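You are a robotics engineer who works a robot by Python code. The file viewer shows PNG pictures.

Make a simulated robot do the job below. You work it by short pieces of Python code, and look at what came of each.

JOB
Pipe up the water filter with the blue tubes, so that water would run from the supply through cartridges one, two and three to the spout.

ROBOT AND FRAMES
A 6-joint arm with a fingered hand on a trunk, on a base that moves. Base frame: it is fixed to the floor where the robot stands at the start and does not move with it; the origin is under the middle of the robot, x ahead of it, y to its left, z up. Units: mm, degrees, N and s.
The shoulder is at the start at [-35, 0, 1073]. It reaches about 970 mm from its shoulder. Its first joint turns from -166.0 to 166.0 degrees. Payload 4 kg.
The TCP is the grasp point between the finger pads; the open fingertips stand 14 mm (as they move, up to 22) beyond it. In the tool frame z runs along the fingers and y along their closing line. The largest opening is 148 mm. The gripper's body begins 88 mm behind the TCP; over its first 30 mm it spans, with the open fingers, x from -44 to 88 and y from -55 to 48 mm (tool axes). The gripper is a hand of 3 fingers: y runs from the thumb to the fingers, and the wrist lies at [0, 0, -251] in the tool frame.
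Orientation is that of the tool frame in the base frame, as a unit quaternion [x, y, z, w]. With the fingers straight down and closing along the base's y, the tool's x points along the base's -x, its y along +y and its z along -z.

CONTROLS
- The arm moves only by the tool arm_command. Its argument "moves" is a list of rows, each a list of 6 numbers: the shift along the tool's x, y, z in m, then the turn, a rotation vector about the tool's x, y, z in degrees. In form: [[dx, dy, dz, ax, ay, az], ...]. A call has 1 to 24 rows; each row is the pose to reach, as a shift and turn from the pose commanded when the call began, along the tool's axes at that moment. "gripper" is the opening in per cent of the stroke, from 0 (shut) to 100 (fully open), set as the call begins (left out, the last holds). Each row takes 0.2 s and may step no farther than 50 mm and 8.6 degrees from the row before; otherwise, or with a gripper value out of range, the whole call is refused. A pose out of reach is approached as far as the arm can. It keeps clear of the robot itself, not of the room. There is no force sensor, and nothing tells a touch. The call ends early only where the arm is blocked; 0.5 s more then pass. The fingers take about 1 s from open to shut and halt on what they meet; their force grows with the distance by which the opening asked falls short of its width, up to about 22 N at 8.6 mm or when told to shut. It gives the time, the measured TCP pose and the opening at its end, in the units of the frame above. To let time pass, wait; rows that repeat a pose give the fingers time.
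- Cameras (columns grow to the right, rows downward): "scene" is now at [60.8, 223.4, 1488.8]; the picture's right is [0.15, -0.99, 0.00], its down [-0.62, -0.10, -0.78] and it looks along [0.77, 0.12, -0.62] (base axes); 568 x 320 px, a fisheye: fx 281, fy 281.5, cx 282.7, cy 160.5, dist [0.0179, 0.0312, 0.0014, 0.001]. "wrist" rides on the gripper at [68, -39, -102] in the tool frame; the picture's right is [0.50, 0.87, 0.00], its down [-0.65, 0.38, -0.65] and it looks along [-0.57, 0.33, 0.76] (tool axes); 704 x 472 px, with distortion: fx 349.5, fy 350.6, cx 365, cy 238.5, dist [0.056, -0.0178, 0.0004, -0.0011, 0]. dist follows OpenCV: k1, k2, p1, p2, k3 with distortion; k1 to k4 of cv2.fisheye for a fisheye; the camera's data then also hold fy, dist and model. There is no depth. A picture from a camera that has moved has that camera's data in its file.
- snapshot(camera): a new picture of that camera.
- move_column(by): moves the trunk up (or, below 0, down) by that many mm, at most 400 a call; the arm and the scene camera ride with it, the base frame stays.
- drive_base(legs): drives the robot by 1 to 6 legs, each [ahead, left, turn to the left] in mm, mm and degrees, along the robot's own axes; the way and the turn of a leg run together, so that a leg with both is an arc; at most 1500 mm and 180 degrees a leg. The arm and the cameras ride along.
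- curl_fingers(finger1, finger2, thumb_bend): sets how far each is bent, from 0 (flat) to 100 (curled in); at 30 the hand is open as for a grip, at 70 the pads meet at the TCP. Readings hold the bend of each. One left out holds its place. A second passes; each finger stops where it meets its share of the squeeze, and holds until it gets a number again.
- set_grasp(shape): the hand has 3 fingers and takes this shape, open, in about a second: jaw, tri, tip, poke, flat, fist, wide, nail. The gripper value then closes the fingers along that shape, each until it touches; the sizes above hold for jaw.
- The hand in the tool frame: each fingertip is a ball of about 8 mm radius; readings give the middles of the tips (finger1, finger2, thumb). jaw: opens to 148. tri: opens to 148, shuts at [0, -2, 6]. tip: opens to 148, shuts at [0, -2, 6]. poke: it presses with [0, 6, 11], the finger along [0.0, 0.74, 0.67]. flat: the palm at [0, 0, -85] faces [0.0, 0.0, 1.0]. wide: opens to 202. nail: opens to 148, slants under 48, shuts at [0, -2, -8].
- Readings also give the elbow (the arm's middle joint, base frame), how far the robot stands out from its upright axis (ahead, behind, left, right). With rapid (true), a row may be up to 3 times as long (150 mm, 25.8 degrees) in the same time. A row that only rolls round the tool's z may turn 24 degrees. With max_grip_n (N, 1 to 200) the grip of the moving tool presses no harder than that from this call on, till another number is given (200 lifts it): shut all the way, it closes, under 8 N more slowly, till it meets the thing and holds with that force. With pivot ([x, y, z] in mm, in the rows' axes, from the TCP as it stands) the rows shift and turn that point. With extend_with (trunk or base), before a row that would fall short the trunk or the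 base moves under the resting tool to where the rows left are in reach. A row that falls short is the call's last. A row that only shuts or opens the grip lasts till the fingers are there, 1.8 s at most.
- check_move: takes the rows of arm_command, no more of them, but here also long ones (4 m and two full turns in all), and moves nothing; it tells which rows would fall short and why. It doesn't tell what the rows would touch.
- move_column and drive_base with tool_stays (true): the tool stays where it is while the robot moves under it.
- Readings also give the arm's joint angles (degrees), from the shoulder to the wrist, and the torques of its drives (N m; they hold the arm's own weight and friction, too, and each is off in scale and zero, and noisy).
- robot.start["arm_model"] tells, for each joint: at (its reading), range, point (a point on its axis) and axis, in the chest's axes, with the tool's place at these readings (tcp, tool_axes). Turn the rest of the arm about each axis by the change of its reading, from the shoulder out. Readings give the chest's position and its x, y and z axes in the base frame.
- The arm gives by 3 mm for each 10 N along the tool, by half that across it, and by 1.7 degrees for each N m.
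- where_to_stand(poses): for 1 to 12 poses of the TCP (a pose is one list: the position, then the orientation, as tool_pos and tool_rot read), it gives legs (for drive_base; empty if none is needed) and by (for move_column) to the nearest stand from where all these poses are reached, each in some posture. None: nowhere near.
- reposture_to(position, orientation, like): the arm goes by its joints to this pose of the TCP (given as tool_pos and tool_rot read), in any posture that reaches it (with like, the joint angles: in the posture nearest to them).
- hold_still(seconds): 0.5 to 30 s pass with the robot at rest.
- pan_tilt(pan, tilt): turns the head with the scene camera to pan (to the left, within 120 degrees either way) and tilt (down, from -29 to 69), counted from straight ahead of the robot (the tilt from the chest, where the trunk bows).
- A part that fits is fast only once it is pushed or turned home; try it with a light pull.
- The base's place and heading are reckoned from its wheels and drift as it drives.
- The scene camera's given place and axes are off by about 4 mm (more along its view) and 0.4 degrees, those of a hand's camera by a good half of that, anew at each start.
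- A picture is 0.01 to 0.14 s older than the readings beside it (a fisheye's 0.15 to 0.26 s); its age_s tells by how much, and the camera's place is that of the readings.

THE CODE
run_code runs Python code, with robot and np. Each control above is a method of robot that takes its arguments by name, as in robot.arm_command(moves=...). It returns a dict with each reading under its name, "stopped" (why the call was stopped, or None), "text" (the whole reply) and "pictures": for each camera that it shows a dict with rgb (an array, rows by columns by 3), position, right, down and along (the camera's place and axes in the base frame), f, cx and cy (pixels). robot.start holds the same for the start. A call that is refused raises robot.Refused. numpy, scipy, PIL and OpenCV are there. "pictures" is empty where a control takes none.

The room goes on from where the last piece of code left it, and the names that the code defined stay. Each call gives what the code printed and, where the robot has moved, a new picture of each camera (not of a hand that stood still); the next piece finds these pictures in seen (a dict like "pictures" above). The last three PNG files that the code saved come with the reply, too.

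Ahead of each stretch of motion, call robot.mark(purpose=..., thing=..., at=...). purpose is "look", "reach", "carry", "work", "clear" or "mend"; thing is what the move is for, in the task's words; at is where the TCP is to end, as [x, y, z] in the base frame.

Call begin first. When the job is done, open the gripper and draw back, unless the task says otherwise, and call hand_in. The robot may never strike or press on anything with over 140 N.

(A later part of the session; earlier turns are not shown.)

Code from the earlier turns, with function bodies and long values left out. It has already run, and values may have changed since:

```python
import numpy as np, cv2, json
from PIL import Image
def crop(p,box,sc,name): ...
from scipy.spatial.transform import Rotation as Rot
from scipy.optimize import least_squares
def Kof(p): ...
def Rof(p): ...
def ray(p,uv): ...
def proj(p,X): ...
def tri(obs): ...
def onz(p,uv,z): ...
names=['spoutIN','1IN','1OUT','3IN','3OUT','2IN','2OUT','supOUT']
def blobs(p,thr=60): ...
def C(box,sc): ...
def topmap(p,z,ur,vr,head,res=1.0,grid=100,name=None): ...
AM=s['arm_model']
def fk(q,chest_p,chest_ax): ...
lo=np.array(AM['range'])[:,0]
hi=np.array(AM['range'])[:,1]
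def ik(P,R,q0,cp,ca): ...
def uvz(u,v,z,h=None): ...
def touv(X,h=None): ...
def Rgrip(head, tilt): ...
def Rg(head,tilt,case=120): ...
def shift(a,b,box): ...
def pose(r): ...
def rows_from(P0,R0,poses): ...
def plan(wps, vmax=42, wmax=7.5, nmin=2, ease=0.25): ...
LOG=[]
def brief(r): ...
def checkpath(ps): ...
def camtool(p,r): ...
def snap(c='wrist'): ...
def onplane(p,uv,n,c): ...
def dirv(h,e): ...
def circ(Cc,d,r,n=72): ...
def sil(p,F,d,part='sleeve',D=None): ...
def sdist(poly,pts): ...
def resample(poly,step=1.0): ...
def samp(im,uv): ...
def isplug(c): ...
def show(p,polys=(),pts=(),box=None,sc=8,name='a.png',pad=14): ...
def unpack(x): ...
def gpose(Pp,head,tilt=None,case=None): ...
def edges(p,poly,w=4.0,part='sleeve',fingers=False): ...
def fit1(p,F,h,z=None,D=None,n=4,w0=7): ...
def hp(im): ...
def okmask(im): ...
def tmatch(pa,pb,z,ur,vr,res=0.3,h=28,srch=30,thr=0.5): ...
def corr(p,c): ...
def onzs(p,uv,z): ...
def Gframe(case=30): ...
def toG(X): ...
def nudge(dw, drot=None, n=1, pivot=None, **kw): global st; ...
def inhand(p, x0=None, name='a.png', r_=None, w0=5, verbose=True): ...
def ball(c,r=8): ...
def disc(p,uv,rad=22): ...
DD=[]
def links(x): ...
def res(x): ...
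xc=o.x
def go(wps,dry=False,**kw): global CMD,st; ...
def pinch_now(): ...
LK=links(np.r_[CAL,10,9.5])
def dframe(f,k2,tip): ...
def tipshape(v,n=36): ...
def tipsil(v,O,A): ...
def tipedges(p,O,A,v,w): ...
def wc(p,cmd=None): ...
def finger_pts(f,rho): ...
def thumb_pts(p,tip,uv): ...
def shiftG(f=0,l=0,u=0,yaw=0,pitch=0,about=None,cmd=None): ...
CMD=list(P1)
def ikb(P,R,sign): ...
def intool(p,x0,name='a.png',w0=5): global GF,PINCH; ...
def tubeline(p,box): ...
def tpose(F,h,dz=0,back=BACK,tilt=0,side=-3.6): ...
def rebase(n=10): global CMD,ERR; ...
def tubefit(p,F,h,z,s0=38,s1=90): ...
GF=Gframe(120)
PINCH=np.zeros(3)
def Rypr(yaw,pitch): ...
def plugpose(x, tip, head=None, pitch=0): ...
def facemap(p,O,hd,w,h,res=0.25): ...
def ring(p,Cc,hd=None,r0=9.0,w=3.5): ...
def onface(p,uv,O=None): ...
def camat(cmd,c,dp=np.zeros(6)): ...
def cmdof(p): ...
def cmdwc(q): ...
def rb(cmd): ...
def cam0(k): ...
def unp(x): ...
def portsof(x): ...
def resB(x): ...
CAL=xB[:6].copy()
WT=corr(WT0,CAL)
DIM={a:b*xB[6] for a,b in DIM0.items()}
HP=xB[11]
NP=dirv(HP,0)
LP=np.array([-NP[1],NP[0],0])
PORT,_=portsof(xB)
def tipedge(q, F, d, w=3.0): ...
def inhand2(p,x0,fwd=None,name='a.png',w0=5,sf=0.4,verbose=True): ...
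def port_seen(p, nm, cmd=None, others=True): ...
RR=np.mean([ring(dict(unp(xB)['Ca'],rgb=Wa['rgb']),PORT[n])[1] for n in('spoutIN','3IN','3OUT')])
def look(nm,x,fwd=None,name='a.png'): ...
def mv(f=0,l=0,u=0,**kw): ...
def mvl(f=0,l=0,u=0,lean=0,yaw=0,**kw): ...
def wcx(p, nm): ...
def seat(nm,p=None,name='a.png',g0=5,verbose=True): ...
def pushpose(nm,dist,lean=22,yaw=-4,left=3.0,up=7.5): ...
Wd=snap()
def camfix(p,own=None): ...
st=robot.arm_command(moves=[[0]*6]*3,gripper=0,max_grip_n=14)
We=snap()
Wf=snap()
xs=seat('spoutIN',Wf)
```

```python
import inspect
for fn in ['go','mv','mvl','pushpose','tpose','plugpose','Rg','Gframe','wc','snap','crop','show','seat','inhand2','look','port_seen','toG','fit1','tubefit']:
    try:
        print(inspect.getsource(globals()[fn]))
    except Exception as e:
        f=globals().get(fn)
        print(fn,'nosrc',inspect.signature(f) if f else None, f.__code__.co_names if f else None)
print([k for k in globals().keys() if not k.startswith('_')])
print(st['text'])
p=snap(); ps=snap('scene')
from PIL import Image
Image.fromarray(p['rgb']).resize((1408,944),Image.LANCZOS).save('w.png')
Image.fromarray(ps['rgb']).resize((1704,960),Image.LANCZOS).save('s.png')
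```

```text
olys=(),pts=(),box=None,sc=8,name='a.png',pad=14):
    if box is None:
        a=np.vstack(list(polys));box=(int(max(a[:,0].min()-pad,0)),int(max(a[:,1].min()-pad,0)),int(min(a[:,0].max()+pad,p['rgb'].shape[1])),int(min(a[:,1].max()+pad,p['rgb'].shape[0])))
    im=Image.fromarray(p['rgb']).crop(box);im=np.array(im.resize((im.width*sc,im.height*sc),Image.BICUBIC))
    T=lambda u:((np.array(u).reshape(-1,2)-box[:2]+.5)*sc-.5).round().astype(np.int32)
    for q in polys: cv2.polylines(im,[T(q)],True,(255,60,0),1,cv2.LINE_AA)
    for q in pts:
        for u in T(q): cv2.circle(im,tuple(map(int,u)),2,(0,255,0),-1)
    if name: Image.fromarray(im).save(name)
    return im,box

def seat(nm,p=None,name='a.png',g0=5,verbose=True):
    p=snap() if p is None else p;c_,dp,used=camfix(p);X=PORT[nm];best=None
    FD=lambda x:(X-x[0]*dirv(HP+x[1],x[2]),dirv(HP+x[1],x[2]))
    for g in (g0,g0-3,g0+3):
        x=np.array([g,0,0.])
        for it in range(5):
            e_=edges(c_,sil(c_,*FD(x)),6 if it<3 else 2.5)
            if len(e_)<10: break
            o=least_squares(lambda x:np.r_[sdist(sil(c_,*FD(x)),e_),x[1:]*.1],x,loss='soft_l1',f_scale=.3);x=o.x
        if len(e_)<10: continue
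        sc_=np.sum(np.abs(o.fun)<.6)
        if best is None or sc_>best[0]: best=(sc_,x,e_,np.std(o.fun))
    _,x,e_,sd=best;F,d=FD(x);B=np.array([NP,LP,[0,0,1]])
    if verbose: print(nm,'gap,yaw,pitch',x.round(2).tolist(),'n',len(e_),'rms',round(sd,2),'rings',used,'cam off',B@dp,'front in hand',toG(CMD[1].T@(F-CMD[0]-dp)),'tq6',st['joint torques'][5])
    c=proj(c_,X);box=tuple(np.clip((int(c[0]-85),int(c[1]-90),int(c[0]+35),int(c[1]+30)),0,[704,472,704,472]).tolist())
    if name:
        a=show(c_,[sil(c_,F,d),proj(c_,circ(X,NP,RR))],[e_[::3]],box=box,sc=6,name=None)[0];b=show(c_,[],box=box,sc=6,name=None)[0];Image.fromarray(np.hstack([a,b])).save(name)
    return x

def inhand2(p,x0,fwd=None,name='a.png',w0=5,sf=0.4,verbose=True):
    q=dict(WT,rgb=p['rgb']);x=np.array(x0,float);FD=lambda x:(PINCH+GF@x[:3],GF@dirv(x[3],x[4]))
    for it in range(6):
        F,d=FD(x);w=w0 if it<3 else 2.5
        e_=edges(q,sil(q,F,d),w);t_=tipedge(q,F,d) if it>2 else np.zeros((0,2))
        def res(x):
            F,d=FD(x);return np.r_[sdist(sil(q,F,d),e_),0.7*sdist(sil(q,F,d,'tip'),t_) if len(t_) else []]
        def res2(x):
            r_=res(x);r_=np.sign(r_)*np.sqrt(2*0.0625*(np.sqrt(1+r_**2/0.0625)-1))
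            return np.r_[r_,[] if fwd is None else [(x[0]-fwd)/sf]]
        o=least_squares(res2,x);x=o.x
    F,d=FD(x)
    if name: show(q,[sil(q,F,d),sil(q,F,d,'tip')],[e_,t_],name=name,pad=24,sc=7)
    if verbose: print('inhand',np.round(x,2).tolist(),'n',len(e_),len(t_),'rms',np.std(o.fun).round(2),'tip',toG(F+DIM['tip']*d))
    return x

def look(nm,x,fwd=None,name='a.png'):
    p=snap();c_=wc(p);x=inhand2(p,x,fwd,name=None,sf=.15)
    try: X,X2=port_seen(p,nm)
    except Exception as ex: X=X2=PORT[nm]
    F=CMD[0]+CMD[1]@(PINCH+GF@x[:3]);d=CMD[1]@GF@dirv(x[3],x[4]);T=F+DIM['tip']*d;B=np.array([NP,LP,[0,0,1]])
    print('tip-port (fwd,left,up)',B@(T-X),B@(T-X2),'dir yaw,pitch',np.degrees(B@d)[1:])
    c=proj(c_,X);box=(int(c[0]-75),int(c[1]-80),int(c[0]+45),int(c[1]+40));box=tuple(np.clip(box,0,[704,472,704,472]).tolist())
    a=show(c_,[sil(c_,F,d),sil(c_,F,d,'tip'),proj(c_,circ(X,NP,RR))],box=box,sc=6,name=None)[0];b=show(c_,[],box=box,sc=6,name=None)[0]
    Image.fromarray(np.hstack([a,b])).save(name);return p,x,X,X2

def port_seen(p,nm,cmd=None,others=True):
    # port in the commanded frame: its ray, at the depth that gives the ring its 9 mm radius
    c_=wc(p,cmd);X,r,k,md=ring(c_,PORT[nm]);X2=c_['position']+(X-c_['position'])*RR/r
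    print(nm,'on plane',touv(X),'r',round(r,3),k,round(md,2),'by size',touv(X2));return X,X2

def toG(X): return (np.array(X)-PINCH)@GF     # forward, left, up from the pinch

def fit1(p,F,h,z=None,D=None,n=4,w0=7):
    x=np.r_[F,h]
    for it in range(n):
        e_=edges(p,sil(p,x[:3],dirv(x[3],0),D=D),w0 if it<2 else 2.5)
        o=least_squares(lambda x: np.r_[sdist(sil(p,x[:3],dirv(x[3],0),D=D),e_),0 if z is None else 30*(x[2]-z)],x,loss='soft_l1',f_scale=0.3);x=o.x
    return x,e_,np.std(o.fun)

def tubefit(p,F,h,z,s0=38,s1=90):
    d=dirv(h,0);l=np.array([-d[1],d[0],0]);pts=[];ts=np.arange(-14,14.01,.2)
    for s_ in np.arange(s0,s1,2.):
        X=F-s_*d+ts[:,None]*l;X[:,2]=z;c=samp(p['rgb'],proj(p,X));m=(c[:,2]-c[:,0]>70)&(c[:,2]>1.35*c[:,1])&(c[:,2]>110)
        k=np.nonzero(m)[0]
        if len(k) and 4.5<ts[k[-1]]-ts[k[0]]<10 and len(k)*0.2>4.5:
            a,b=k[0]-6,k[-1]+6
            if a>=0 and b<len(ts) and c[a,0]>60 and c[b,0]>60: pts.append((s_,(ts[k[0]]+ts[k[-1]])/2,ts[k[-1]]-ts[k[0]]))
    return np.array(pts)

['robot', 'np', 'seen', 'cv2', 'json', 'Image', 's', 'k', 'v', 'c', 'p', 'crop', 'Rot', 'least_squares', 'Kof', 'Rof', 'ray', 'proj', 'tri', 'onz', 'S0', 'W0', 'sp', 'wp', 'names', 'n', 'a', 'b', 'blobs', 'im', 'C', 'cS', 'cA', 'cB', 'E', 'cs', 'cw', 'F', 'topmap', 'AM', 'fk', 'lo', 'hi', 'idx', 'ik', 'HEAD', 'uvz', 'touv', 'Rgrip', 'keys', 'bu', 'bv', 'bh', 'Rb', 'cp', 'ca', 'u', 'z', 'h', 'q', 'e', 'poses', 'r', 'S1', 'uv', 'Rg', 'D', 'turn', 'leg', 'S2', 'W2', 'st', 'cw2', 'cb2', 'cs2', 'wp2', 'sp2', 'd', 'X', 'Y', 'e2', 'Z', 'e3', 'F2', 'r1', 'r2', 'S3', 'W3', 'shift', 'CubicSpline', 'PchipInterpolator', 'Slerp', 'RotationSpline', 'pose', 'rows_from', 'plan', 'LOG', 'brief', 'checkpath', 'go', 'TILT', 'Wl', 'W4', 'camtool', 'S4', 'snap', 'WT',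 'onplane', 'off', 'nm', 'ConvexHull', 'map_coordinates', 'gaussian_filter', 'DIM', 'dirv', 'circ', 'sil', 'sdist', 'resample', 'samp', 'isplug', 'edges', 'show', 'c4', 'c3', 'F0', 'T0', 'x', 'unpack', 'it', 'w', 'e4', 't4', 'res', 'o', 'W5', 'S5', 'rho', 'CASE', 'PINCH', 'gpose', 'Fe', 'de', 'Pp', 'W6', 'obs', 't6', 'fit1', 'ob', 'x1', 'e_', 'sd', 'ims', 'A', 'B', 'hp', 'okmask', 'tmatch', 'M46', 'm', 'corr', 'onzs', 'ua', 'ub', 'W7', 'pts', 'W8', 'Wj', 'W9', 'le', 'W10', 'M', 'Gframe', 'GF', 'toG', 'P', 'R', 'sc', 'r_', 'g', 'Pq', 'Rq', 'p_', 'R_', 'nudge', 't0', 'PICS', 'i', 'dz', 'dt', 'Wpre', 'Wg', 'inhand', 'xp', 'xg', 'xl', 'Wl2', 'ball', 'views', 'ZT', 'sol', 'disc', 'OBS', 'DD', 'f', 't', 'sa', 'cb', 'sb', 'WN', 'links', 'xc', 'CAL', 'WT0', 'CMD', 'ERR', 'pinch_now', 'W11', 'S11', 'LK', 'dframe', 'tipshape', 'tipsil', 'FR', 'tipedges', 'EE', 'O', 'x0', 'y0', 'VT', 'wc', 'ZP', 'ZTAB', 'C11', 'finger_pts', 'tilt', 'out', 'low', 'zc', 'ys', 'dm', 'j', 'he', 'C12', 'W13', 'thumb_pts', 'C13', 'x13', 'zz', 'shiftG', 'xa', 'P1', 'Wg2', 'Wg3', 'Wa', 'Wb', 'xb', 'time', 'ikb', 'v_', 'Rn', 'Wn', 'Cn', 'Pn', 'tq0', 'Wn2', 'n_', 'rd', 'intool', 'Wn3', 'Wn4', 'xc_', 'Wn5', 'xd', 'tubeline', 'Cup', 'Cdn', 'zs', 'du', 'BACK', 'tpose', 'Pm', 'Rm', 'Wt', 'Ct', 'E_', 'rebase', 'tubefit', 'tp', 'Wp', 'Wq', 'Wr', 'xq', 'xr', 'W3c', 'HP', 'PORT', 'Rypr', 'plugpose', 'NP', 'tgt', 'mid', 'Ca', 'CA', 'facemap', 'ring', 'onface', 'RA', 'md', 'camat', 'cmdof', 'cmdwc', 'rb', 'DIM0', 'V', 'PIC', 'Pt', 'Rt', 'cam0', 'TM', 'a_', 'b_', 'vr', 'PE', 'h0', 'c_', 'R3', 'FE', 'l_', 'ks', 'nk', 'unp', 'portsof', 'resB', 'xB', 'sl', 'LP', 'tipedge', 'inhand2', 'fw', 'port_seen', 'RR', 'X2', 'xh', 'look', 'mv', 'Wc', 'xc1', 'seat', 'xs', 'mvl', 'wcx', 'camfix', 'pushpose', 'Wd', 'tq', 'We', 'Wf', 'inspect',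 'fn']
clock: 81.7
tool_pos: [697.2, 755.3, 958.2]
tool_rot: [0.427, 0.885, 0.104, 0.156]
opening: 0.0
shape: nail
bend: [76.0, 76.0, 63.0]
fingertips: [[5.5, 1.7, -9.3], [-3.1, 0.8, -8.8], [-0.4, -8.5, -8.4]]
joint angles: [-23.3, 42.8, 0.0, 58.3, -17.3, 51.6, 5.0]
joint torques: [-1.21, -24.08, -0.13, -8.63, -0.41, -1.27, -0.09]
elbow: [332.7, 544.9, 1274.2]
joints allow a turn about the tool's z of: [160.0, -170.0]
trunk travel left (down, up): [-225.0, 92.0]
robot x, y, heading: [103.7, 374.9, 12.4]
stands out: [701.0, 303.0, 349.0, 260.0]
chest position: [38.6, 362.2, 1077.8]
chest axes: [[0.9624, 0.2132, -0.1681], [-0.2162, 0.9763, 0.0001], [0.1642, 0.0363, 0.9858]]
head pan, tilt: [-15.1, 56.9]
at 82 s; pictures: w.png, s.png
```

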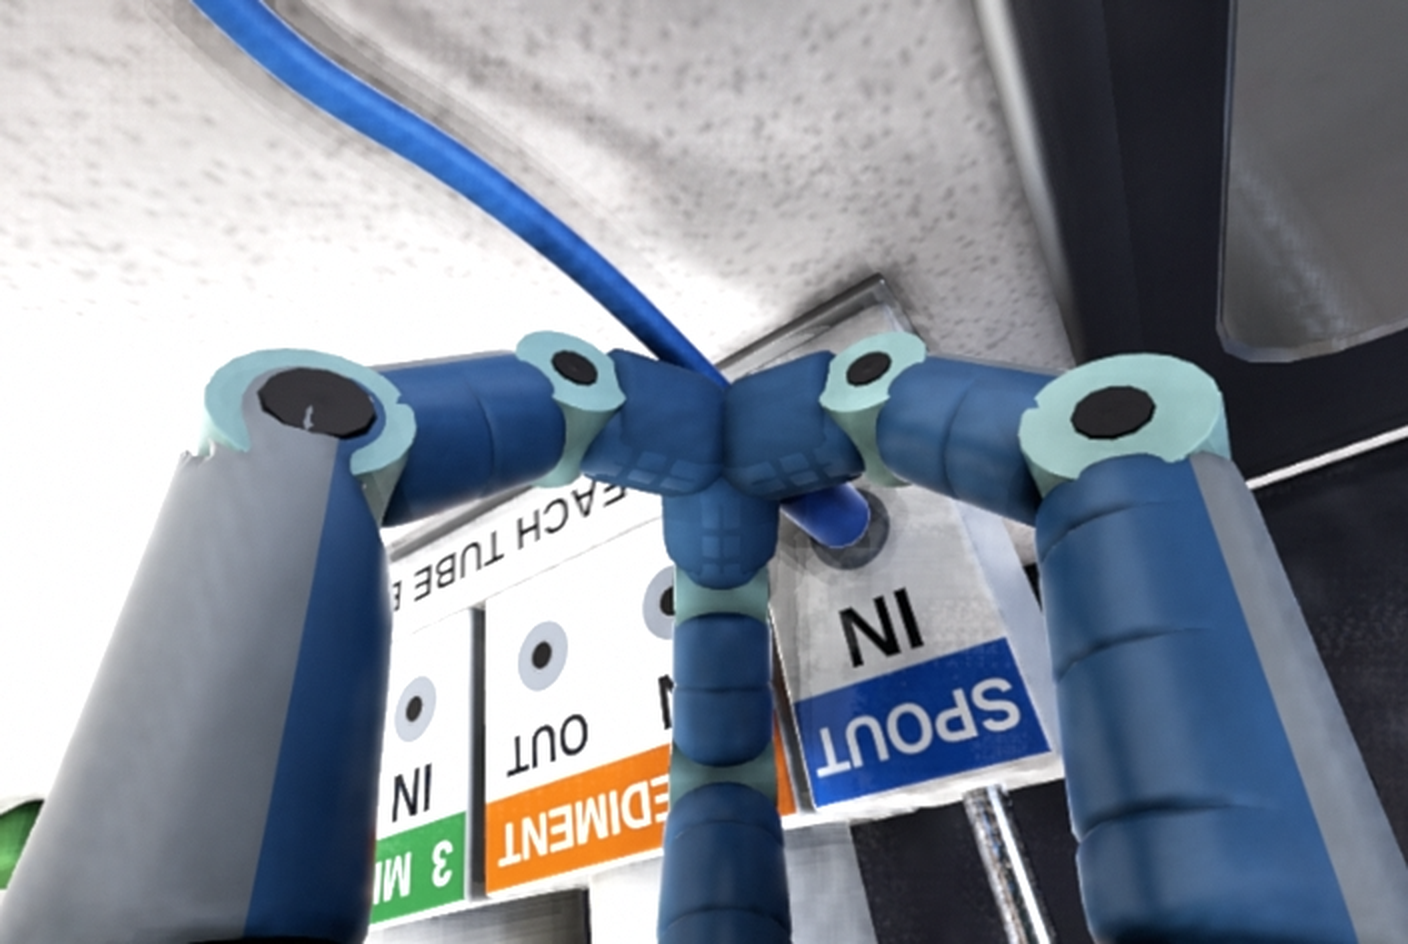

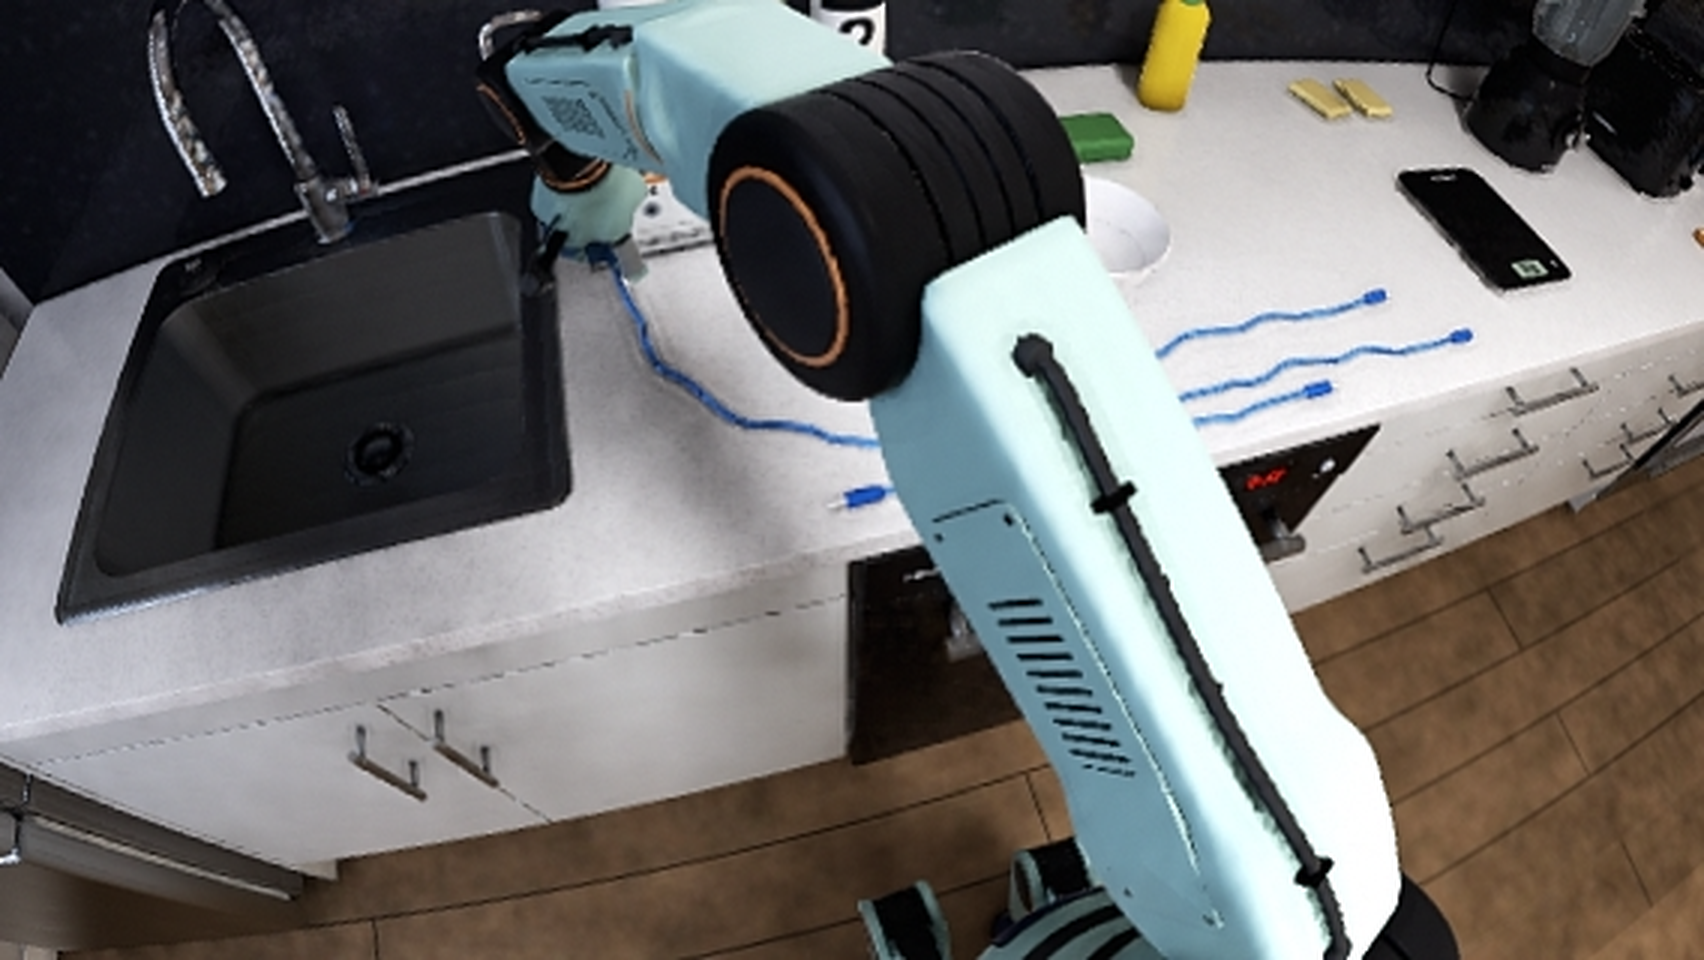

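```python
print(LK, DIM, GF, PINCH, lo, hi)
print(AM)
print(touv(CMD[0]),CMD[1])
for l in LOG[-12:]: print(l if not isinstance(l,dict) else {k:l[k] for k in ('clock','bend','fingertips','joint torques') if k in l})
```

```text
[[ 66.9 -49.   78.3 -17.3  82.3   6.3]
 [ 66.7 -48.3  79.5 -16.7  81.9   5.6]
 [ 57.3 -43.8  47.7 -11.3  32.8   6. ]
 [ 58.8 -44.6  41.8 -15.1  31.9   5.8]
 [ 39.1 -39.9  13.4 -17.5 -10.  -15.5]
 [ 32.5 -40.2   0.6 -28.4 -19.3 -36.2]
 [ 56.6 -43.1  49.1 -10.1  31.9   5.8]
 [ 52.2 -42.3  35.3 -12.8  15.   -1. ]
 [ 62.5 -46.   50.5 -14.3  32.9  -1.5]
 [ 46.6 -40.6  32.3  -9.9  14.9   5.9]
 [ 48.3 -41.3  27.8 -14.2  15.1   5.5]
 [ 34.1 -40.2   4.5 -23.6 -18.9 -26.3]
 [ 48.4 -40.3  32.1 -10.9  16.6   6.6]
 [ 46.2 -41.2  33.6  -9.2  16.6   6.6]] {'r': np.float64(6.178281521871), 'L': np.float64(24.13391219480859), 'Lt': np.float64(6.178281521871), 'rt': np.float64(4.247568546286312), 'tip': np.float64(14.094204721768216), 'rtip': np.float64(2.7995338145977966)} [[-0.5  0.9  0. ]
 [ 0.9  0.5  0. ]
 [ 0.   0.  -1. ]] [0. 0. 0.] [-164.  -84.    0.    2. -164. -115. -172.] [164. 118.   0. 147. 164. 115. 172.]
{'at': [-22.51, -6.0, 0.0, 70.14, -3.88, 106.81, -68.9], 'range': [[-164.0, 164.0], [-84.0, 118.0], [0.0, 0.0], [2.0, 147.0], [-164.0, 164.0], [-115.0, 115.0], [-172.0, 172.0]], 'point': [[30.0, 0.0, -167.5], [30.0, 0.0, 0.0], [19.2, -4.5, 111.7], [28.8, -0.5, 376.3], [105.4, 31.3, 458.8], [300.8, 112.2, 561.3], [312.6, 112.2, 492.3]], 'axis': [[0.0, 0.0, -1.0], [-0.3829, 0.9238, 0.0], [0.0, 0.0, 0.0], [-0.3829, 0.9238, 0.0], [0.8313, 0.3446, 0.4361], [-0.3548, 0.933, -0.0609], [0.1691, 0.0, -0.9856]], 'slides': [False, False, False, False, False, False, False], 'tcp': [343.2, 112.2, 314.2], 'tool_axes': [[-0.9856, 0.0, -0.1691], [0.0, 1.0, 0.0], [0.1691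, 0.0, -0.9856]]}
[850.6 579.2 959.8] [[-0.6  0.7  0.4]
 [ 0.8  0.6  0.1]
 [-0.2  0.3 -0.9]]
{'clock': 56.5, 'bend': [72.0, 72.0, 58.0], 'fingertips': [[11.3, 7.8, -9.2], [-12.6, 7.2, -9.4], [0.2, -17.3, -9.1]], 'joint torques': [-2.85, -22.31, -0.11, -6.89, 0.14, 0.08, -0.13]}
{'clock': 61.8, 'bend': [70.0, 69.0, 57.0], 'fingertips': [[16.9, 9.2, -7.9], [-17.3, 10.7, -8.1], [0.1, -19.2, -7.4]], 'joint torques': [-2.95, -21.39, -0.17, -6.64, -0.04, 0.05, -0.11]}
{'clock': 63.2, 'bend': [70.0, 70.0, 57.0], 'fingertips': [[16.9, 9.6, -9.5], [-17.6, 10.1, -9.2], [-0.3, -18.6, -8.7]], 'joint torques': [-2.73, -18.98, -0.12, -5.09, 0.0, -0.1, -0.07]}
{'clock': 66.3, 'bend': [73.0, 73.0, 63.0], 'fingertips': [[10.1, 5.7, -7.6], [-10.1, 6.2, -7.5], [-0.2, -10.2, -8.4]], 'joint torques': [-2.89, -21.31, -0.17, -7.07, -0.05, 0.12, -0.1]}
{'clock': 70.1, 'bend': [73.0, 73.0, 63.0], 'fingertips': [[10.5, 4.9, -7.6], [-9.1, 6.5, -6.8], [0.7, -10.2, -7.4]], 'joint torques': [-1.93, -24.94, -0.15, -7.05, -0.01, -0.05, -0.14]}
{'clock': 71.6, 'bend': [73.0, 73.0, 63.0], 'fingertips': [[10.5, 4.9, -7.6], [-9.1, 6.5, -6.8], [0.7, -10.2, -7.4]], 'joint torques': [-1.57, -24.49, -0.13, -7.65, 0.01, 0.03, -0.1]}
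{'clock': 72.8, 'bend': [73.0, 73.0, 63.0], 'fingertips': [[10.6, 5.2, -7.3], [-8.6, 5.1, -7.7], [0.7, -10.2, -7.4]], 'joint torques': [-0.88, -26.52, -0.13, -8.07, -0.27, -0.82, -0.11]}
{'clock': 73.7, 'bend': [73.0, 74.0, 63.0], 'fingertips': [[10.9, 4.0, -6.9], [-8.6, 5.1, -7.7], [0.7, -10.2, -7.4]], 'joint torques': [-0.66, -26.74, -0.15, -8.56, -0.39, -1.08, -0.08]}
{'clock': 74.7, 'bend': [73.0, 74.0, 62.0], 'fingertips': [[11.2, 3.3, -6.8], [-7.3, 3.9, -9.0], [0.1, -11.8, -5.9]], 'joint torques': [-0.39, -27.23, -0.13, -9.56, -0.68, -1.92, -0.04]}
{'clock': 75.4, 'bend': [73.0, 75.0, 63.0], 'fingertips': [[12.0, 2.4, -6.8], [-6.8, 2.2, -8.4], [-0.2, -10.1, -7.0]], 'joint torques': [-0.11, -26.87, -0.12, -10.37, -0.71, -2.11, -0.08]}
{'clock': 76.8, 'bend': [72.0, 72.0, 60.0], 'fingertips': [[11.5, 7.0, -8.1], [-11.6, 6.3, -7.8], [-0.1, -13.9, -8.3]], 'joint torques': [-2.04, -23.78, -0.1, -7.57, -0.19, -0.58, -0.04]}
{'clock': 81.7, 'bend': [76.0, 76.0, 63.0], 'fingertips': [[5.5, 1.7, -9.3], [-3.1, 0.8, -8.8], [-0.4, -8.5, -8.4]], 'joint torques': [-1.21, -24.08, -0.13, -8.63, -0.41, -1.27, -0.09]}
at 82 s; pictures: none, as the robot has not moved
```

```python
crop(p,(290,130,470,310),6,'a.png')
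c_=wc(p);X=PORT['spoutIN']
ims=[]
for g in (0,4,8):
    ims.append(show(c_,[sil(c_,X-g*NP,NP),proj(c_,circ(X,NP,RR))],box=(350,200,460,300),sc=5,name=None)[0])
Image.fromarray(np.hstack(ims)).save('b.png')
print(touv(c_['position']),touv(X))
```

```text
[ 758.5  622.8 1025.6] [890.6 582.1 966.8]
at 82 s; pictures: a.png, b.png
```

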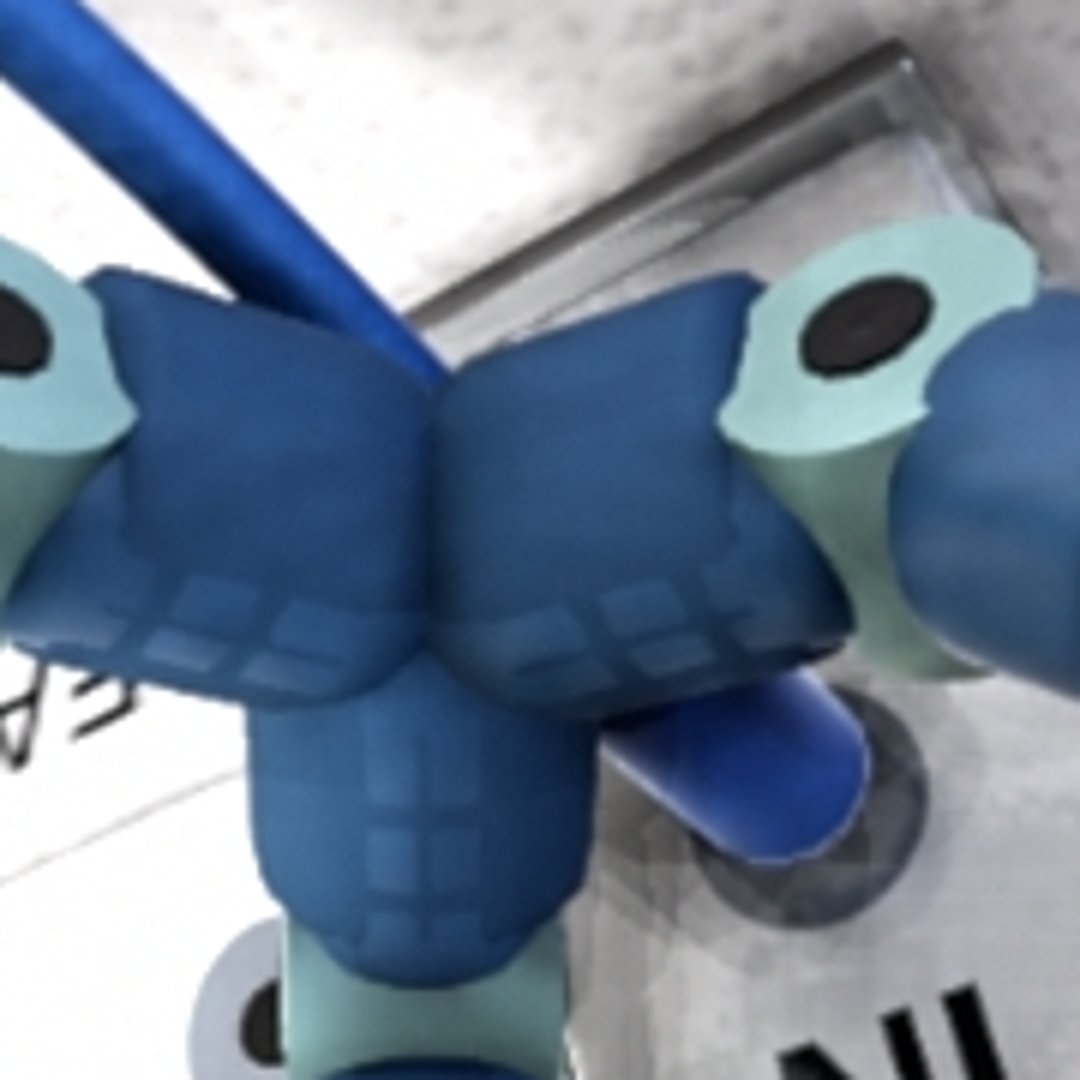

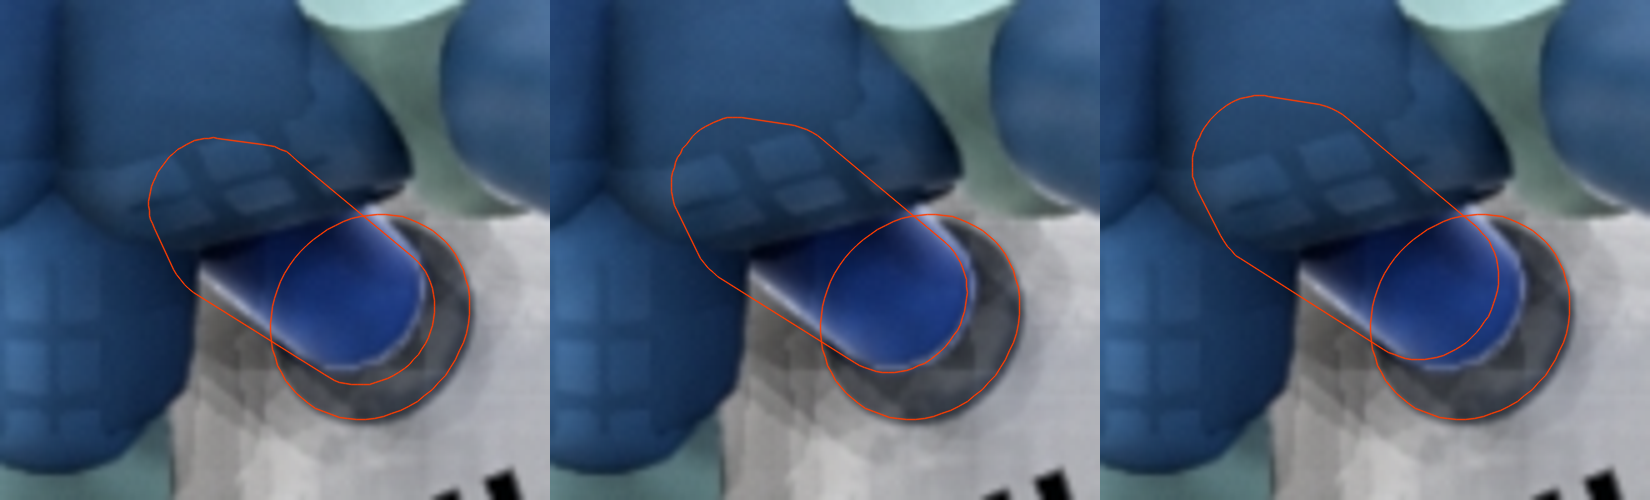

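```python
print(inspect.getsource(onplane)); print(CAL if np.size(CAL)<20 else type(CAL)); print(xc)
q=dict(WT,rgb=p['rgb'])
def knuck(q,uvs):
    out=[]
    for f,ca_,cb_ in uvs:
        n,rd=(np.array([.5,-.866,0]),np.array([.866,.5,0])) if f=='f' else (np.array([1.,0,0]),np.array([0,-1.,0]))
        k1=onplane(q,ca_,n,xc[6] if len(xc)>6 else 10);k2=onplane(q,cb_,n,xc[7] if len(xc)>7 else 9);out.append([k1@rd,k1[2],k2@rd,k2[2]])
    return np.array(out)
for o1,o2 in ((10,9),(11,10)):
    out=[]
    for f,ca_,cb_ in [('t',(157.7,200.5),(286.7,183.7)),('f',(556,205.3),(434.5,183.7))]:
        n,rd=(np.array([.5,-.866,0]),np.array([.866,.5,0])) if f=='f' else (np.array([1.,0,0]),np.array([0,-1.,0]))
        k1=onplane(q,ca_,n,o1);k2=onplane(q,cb_,n,o2);out.append([k1@rd,k1[2],k2@rd,k2[2]])
    print(np.round(out,1))
    for f,uvs in [('t',[(102,205),(140,175),(205,205)]),('f',[(611,205),(570,175),(510,210)])]:
        n,rd=(np.array([.5,-.866,0]),np.array([.866,.5,0])) if f=='f' else (np.array([1.,0,0]),np.array([0,-1.,0]))
        print(f,[(round(onplane(q,u_,n,o1)@rd,1),round(onplane(q,u_,n,o1)[2],1)) for u_ in uvs])
print(type(DD),DD[0])
```

```text
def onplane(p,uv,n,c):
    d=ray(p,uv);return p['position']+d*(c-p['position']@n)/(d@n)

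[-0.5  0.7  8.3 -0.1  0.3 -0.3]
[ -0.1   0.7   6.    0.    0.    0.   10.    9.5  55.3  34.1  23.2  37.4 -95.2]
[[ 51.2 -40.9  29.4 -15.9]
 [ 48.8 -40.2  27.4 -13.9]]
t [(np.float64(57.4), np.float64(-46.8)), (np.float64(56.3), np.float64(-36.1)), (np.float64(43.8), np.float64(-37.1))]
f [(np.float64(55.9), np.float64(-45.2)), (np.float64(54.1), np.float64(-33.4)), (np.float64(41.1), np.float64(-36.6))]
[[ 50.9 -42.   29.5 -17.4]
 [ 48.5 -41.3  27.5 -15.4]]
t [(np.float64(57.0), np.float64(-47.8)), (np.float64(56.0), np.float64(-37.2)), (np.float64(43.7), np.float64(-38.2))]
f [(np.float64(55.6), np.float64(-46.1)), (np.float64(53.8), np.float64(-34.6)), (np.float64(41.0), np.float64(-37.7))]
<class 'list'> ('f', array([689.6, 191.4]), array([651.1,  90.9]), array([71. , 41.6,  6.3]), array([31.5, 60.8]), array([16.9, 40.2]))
at 82 s; pictures: none, as the robot has not moved
```

```python
ez=np.array([0,0,1.]);BF=np.array([NP,LP,ez])
RD=[np.array([.866,.5,0]),np.array([-.866,.5,0]),np.array([0,-1.,0])]
def nailpts(rho):
    out=[]
    tip=np.array([rho,-8.5]);k2=np.array([rho+22.0,-15.]);b=np.array([37.4,-95.2]);d=np.linalg.norm(k2-b);a=(55.3**2-34.1**2+d*d)/(2*d);h=np.sqrt(55.3**2-a*a);e=(k2-b)/d
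    k1=b+a*e+h*np.array([e[1],-e[0]]);th=np.linspace(0,2*np.pi,24,endpoint=False)
    for rd in RD:
        w=np.cross(rd,ez);pts=[]
        for c,r,hw in ((b,10,11),(k1,8.5,10),(k2,7.5,9.5),(tip,8,5)):
            for s_ in(-1,1): pts.append((c[0]+r*np.cos(th))[:,None]*rd+(c[1]+r*np.sin(th))[:,None]*ez+s_*hw*w)
        out.append(np.vstack(pts))
    return np.vstack(out),k1
def clear(P,R,rho,nm='spoutIN'):
    X=(P+nailpts(rho)[0]@R.T-PORT[nm])@BF.T;m=X[:,2]<56
    return round(-X[m,0].max(),1)
def balls(P,R,rho,nm='spoutIN'):
    T=np.array([rho*rd-8*ez for rd in RD]) if np.isscalar(rho) else np.array(rho)
    return ((P+T@R.T-PORT[nm])@BF.T).round(1)
def eye(nm,dist,lean=30,yaw=-12,left=1.9,up=2.2):
    # tips' centre 'dist' before the face; the port axis passes at (left,up) from that centre
    R=Rg(HP+yaw,lean,120);return PORT[nm]-dist*NP-left*LP-up*ez-R@[0,0,-8.],R
print(nailpts(6)[1],nailpts(11)[1],nailpts(20)[1])
print('now',clear(*CMD,6),balls(*CMD,st['fingertips']).tolist())
for l in LOG[-8:]:
    P,R=pose(l);print(l['clock'],(BF@(P-PORT['spoutIN'])).round(1),clear(P,R,11),balls(P,R,l['fingertips']).tolist(),l['joint torques'][5])
for dist,lean,yaw,rho_ in ((52,30,-6,21),(44,30,-12,11),(44,30,-12,21),(34,30,-12,11.5),(34,28,-14,11.5),(34,25,-15,11.5)):
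    P,R=eye('spoutIN',dist,lean,yaw);print(dist,lean,yaw,clear(P,R,rho_),balls(P,R,rho_).tolist(),ik(P,R,st['joint angles'],np.array(st['chest position']),st['chest axes'])[0])
```

```text
[ 49.7 -41.3] [ 53.5 -42.3] [ 59.3 -44.4]
now 4.9 [[-44.3, 2.7, 1.2], [-41.4, -5.4, 2.0], [-50.1, -7.1, -1.8]]
70.1 [-97.1  -2.8  -8.7] 41.3 [[-97.5, 8.8, -1.1], [-87.5, -8.2, -1.7], [-106.8, -6.6, -1.5]] -0.05
71.6 [-80.4  -5.9  -7.2] 25.9 [[-81.1, 5.7, 0.4], [-71.0, -11.2, 0.2], [-90.3, -9.8, -0.4]] 0.03
72.8 [-67.   -5.6  -7. ] 12.6 [[-67.4, 6.2, 0.3], [-59.1, -11.1, 1.2], [-76.9, -9.5, -0.2]] -0.82
73.7 [-60.8  -5.   -7.1] 6.4 [[-62.5, 6.5, -0.3], [-52.9, -10.5, 1.1], [-70.7, -8.9, -0.3]] -1.08
74.7 [-57.1  -5.4  -8.1] 4.7 [[-59.9, 6.1, -1.6], [-51.4, -10.2, 1.6], [-68.3, -10.6, -3.3]] -1.92
75.4 [-55.4  -4.9  -8.8] 5.6 [[-59.6, 6.9, -2.7], [-51.8, -10.0, 0.3], [-65.3, -9.6, -3.3]] -2.11
76.8 [-45.5  -2.9  -7.1] 7.7 [[-47.3, 10.7, 0.5], [-38.5, -10.3, 4.3], [-60.2, -8.9, -3.8]] -0.58
81.7 [-41.3  -3.3  -8.6] 3.3 [[-45.5, 2.6, -0.4], [-42.6, -5.5, 0.4], [-51.4, -7.2, -3.4]] -1.27
52 30 -6 14.3 [[-49.8, 19.0, -2.2], [-37.4, -14.0, 6.9], [-68.8, -10.7, -11.3]] [-25.2  37.9   0.   71.1 -30.1  39.4  19.7]
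44 30 -12 14.3 [[-41.7, 8.9, -2.2], [-37.1, -9.0, 2.6], [-53.2, -5.6, -7.0]] [-25.9  40.4   0.   66.4 -32.   44.   26. ]
44 30 -12 8.7 [[-39.6, 18.6, -2.2], [-30.8, -15.4, 6.9], [-61.6, -8.9, -11.3]] [-25.9  40.4   0.   66.4 -32.   44.   26. ]
34 30 -12 4.2 [[-31.6, 9.3, -2.2], [-26.8, -9.3, 2.8], [-43.6, -5.7, -7.2]] [-25.5  42.    0.   63.2 -30.9  45.1  24.3]
34 28 -14 3.4 [[-31.2, 9.3, -2.2], [-26.9, -9.6, 2.5], [-43.9, -5.4, -6.9]] [-25.4  43.4   0.   59.8 -28.5  48.8  23.6]
34 25 -15 1.2 [[-31.0, 9.2, -2.2], [-26.8, -9.8, 2.0], [-44.2, -5.1, -6.4]] [-24.9  45.1   0.   55.3 -24.6  53.2  20.7]
at 82 s; pictures: none, as the robot has not moved
```

```python
P1,R1=eye('spoutIN',50,30,-6,left=3,up=-2)
robot.mark(purpose='mend',thing='blue tube end at the spout IN port',at=list(map(float,P1)))
ps=plan([tuple(CMD),(P1,R1)],vmax=5,wmax=3.5)
print(len(ps),[clear(*w,6) for w in ps],[clear(*w,21) for w in ps])
def run(ps,**kw):
    global st,CMD
    st=robot.arm_command(moves=rows_from(CMD[0],CMD[1],ps),**kw);CMD=list(ps[-1]);LOG.append(st)
    if st['stopped']: print('STOPPED',st['text'])
run(ps[:2]);brief(st);Wg1=snap();Cg1=list(CMD)
run(ps[2:],gripper=20,max_grip_n=4);brief(st)
p=snap();Wg2=p;Cg2=list(CMD);crop(p,(260,100,500,340),4,'b.png')
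print(balls(*CMD,st['fingertips']).tolist())
xs=seat('spoutIN',p,g0=3)
```

```text
5 [np.float64(6.5), np.float64(9.9), np.float64(14.5), np.float64(18.0), np.float64(19.6)] [np.float64(0.1), np.float64(4.0), np.float64(8.5), np.float64(11.1), np.float64(12.3)]
t 83.1 stopped None uvz [848.4 580.6 960.3] q [-23.8, 40.8, 0.0, 63.1, -20.6, 46.7, 8.8] 
  bend [76.0, 76.0, 63.0] tips [[5.5, 1.7, -9.3], [-3.1, 0.8, -8.8], [-0.4, -8.5, -8.4]] tq [-2.06, -23.5, -0.19, -7.99, -0.32, -0.87, -0.05]
t 84.1 stopped None uvz [843.6 578.4 961.9] q [-25.0, 37.8, 0.0, 70.2, -29.0, 40.4, 18.0] 
  bend [67.0, 67.0, 52.0] tips [[18.7, 11.7, -8.3], [-19.2, 10.8, -8.5], [-0.3, -25.7, -8.5]] tq [-1.83, -22.17, -0.27, -7.73, -0.14, -0.2, -0.14]
[[-47.2, 18.9, 2.7], [-35.1, -15.9, 11.9], [-70.7, -14.0, -8.6]]
spoutIN gap,yaw,pitch [3.85, -0.96, 4.34] n 91 rms 0.43 rings [('spoutIN', 51, np.float64(8.98)), ('1IN', 27, np.float64(8.83)), ('1OUT', 90, np.float64(8.87)), ('3IN', 90, np.float64(8.85)), ('3OUT', 90, np.float64(8.84))] cam off [-1.6 -0.1  0.7] front in hand [ 39.4   8.1 -18.2] tq6 -0.2
at 84 s; pictures: scene, wrist, b.png, a.png
```

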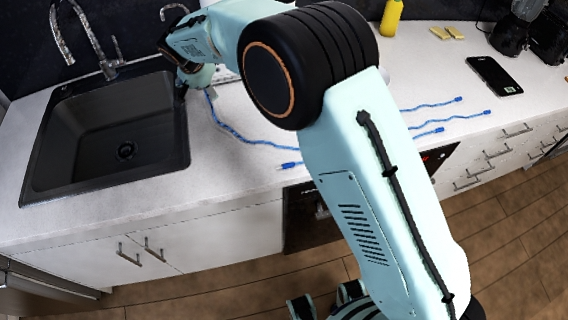

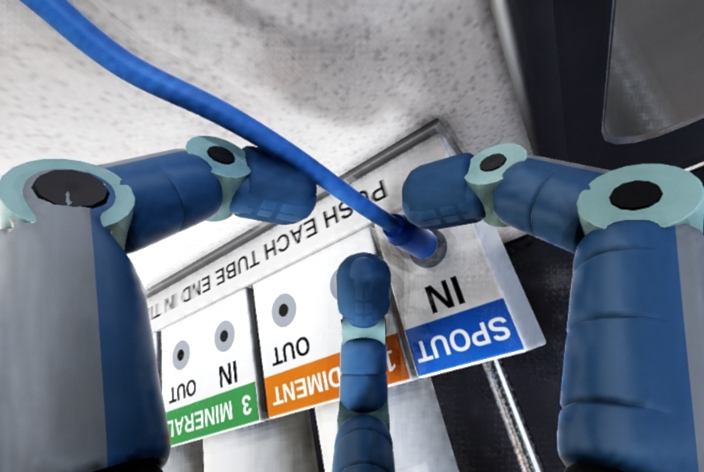

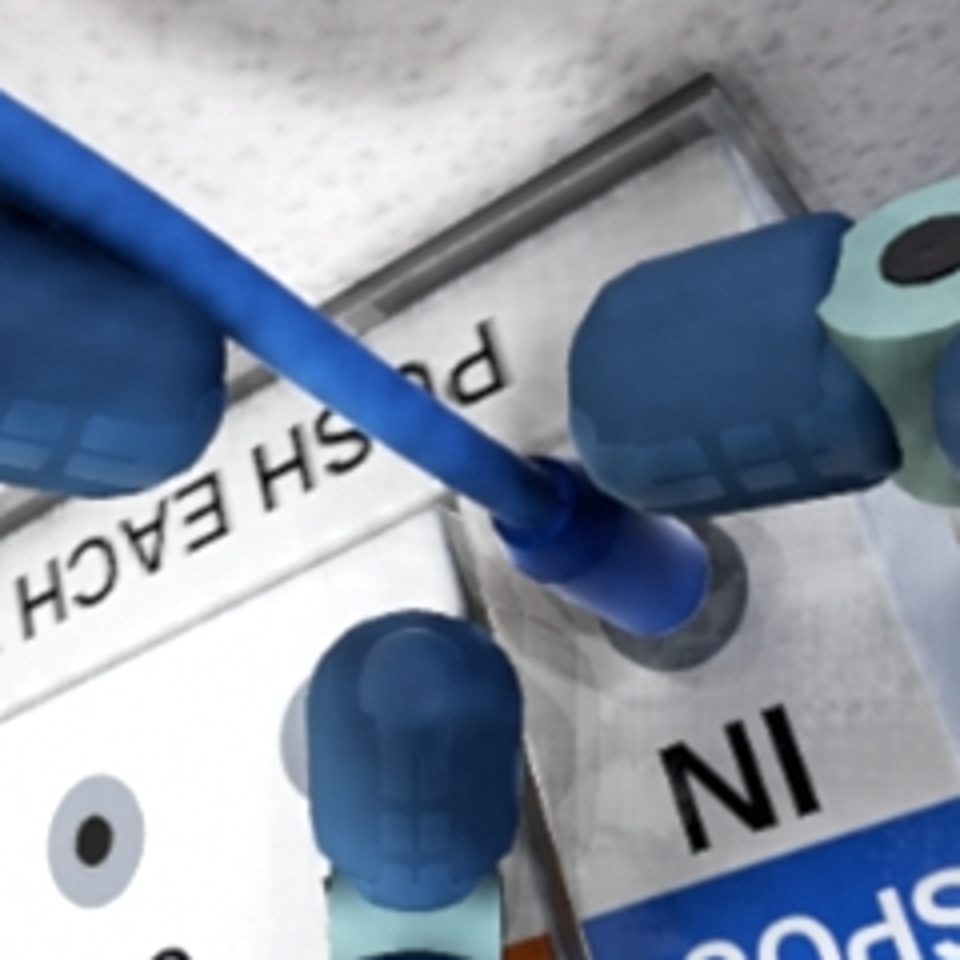

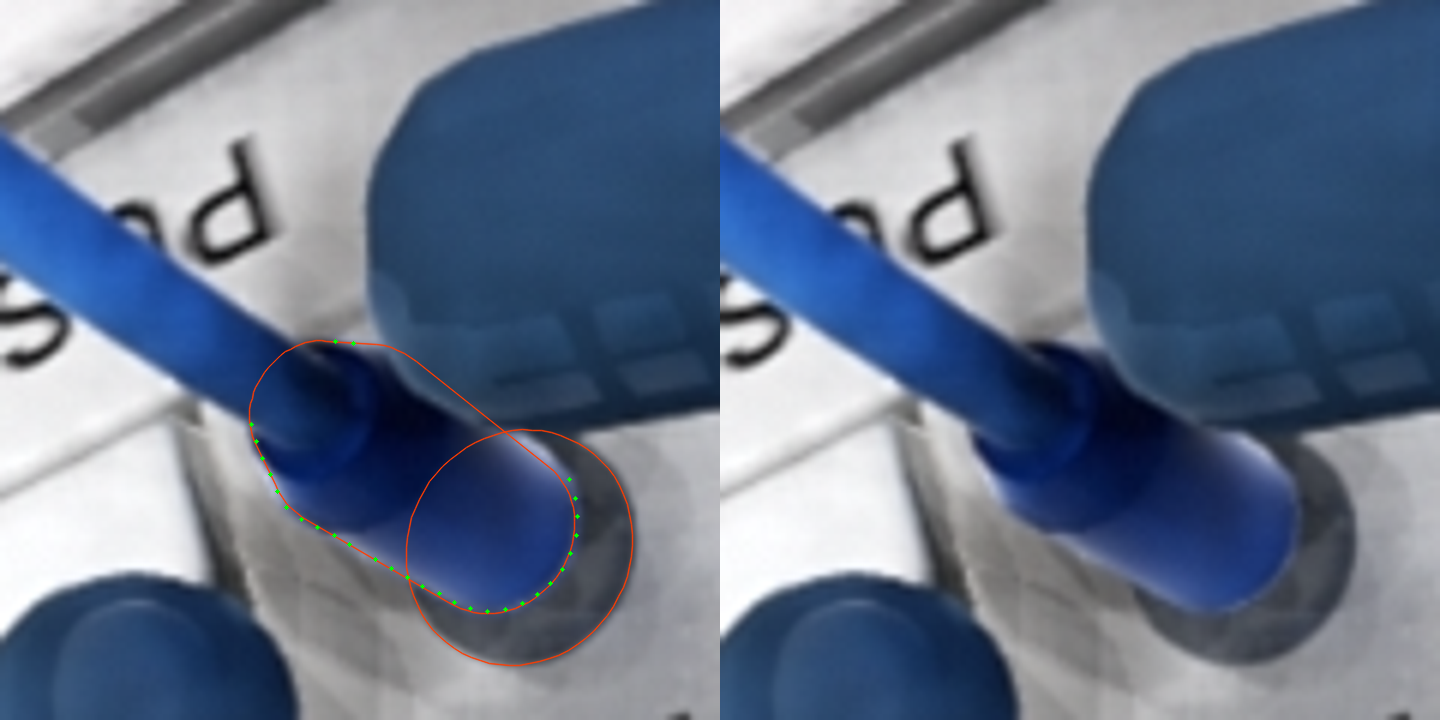

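```python
P1,R1=eye('spoutIN',43,30,-12,left=1.5,up=5.5)
robot.mark(purpose='reach',thing='blue tube end at the spout IN port',at=list(map(float,P1)))
ps=plan([tuple(CMD),(P1,R1)],vmax=5,wmax=3.5)
print(len(ps),[float(clear(*w,16)) for w in ps])
run(ps,gripper=11,max_grip_n=4);brief(st)
Wg3=snap();Cg3=list(CMD);print(balls(*CMD,st['fingertips']).tolist())
xs=seat('spoutIN',Wg3,g0=3)
crop(Wg3,(260,100,500,340),4,'b.png')
```

```text
5 [15.2, 14.1, 12.5, 11.4, 10.8]
t 85.5 stopped None uvz [850.6 578.5 954.2] q [-25.8, 40.7, 0.0, 66.2, -31.9, 44.2, 25.8] 
  bend [71.0, 71.0, 59.0] tips [[15.1, 8.5, -7.8], [-13.4, 8.2, -7.8], [0.2, -15.6, -8.2]] tq [-2.23, -23.66, -0.1, -7.72, -0.4, -0.67, -0.04]
[[-39.5, 15.5, -5.8], [-32.8, -11.3, 1.2], [-56.2, -6.5, -12.1]]
spoutIN gap,yaw,pitch [3.29, -0.61, 4.21] n 97 rms 0.62 rings [('1OUT', 90, np.float64(8.87)), ('3IN', 90, np.float64(8.84)), ('3OUT', 90, np.float64(8.81))] cam off [-1.8  0.2  1. ] front in hand [37.1 10.  -8.5] tq6 -0.67
at 86 s; pictures: scene, wrist, a.png, b.png
```

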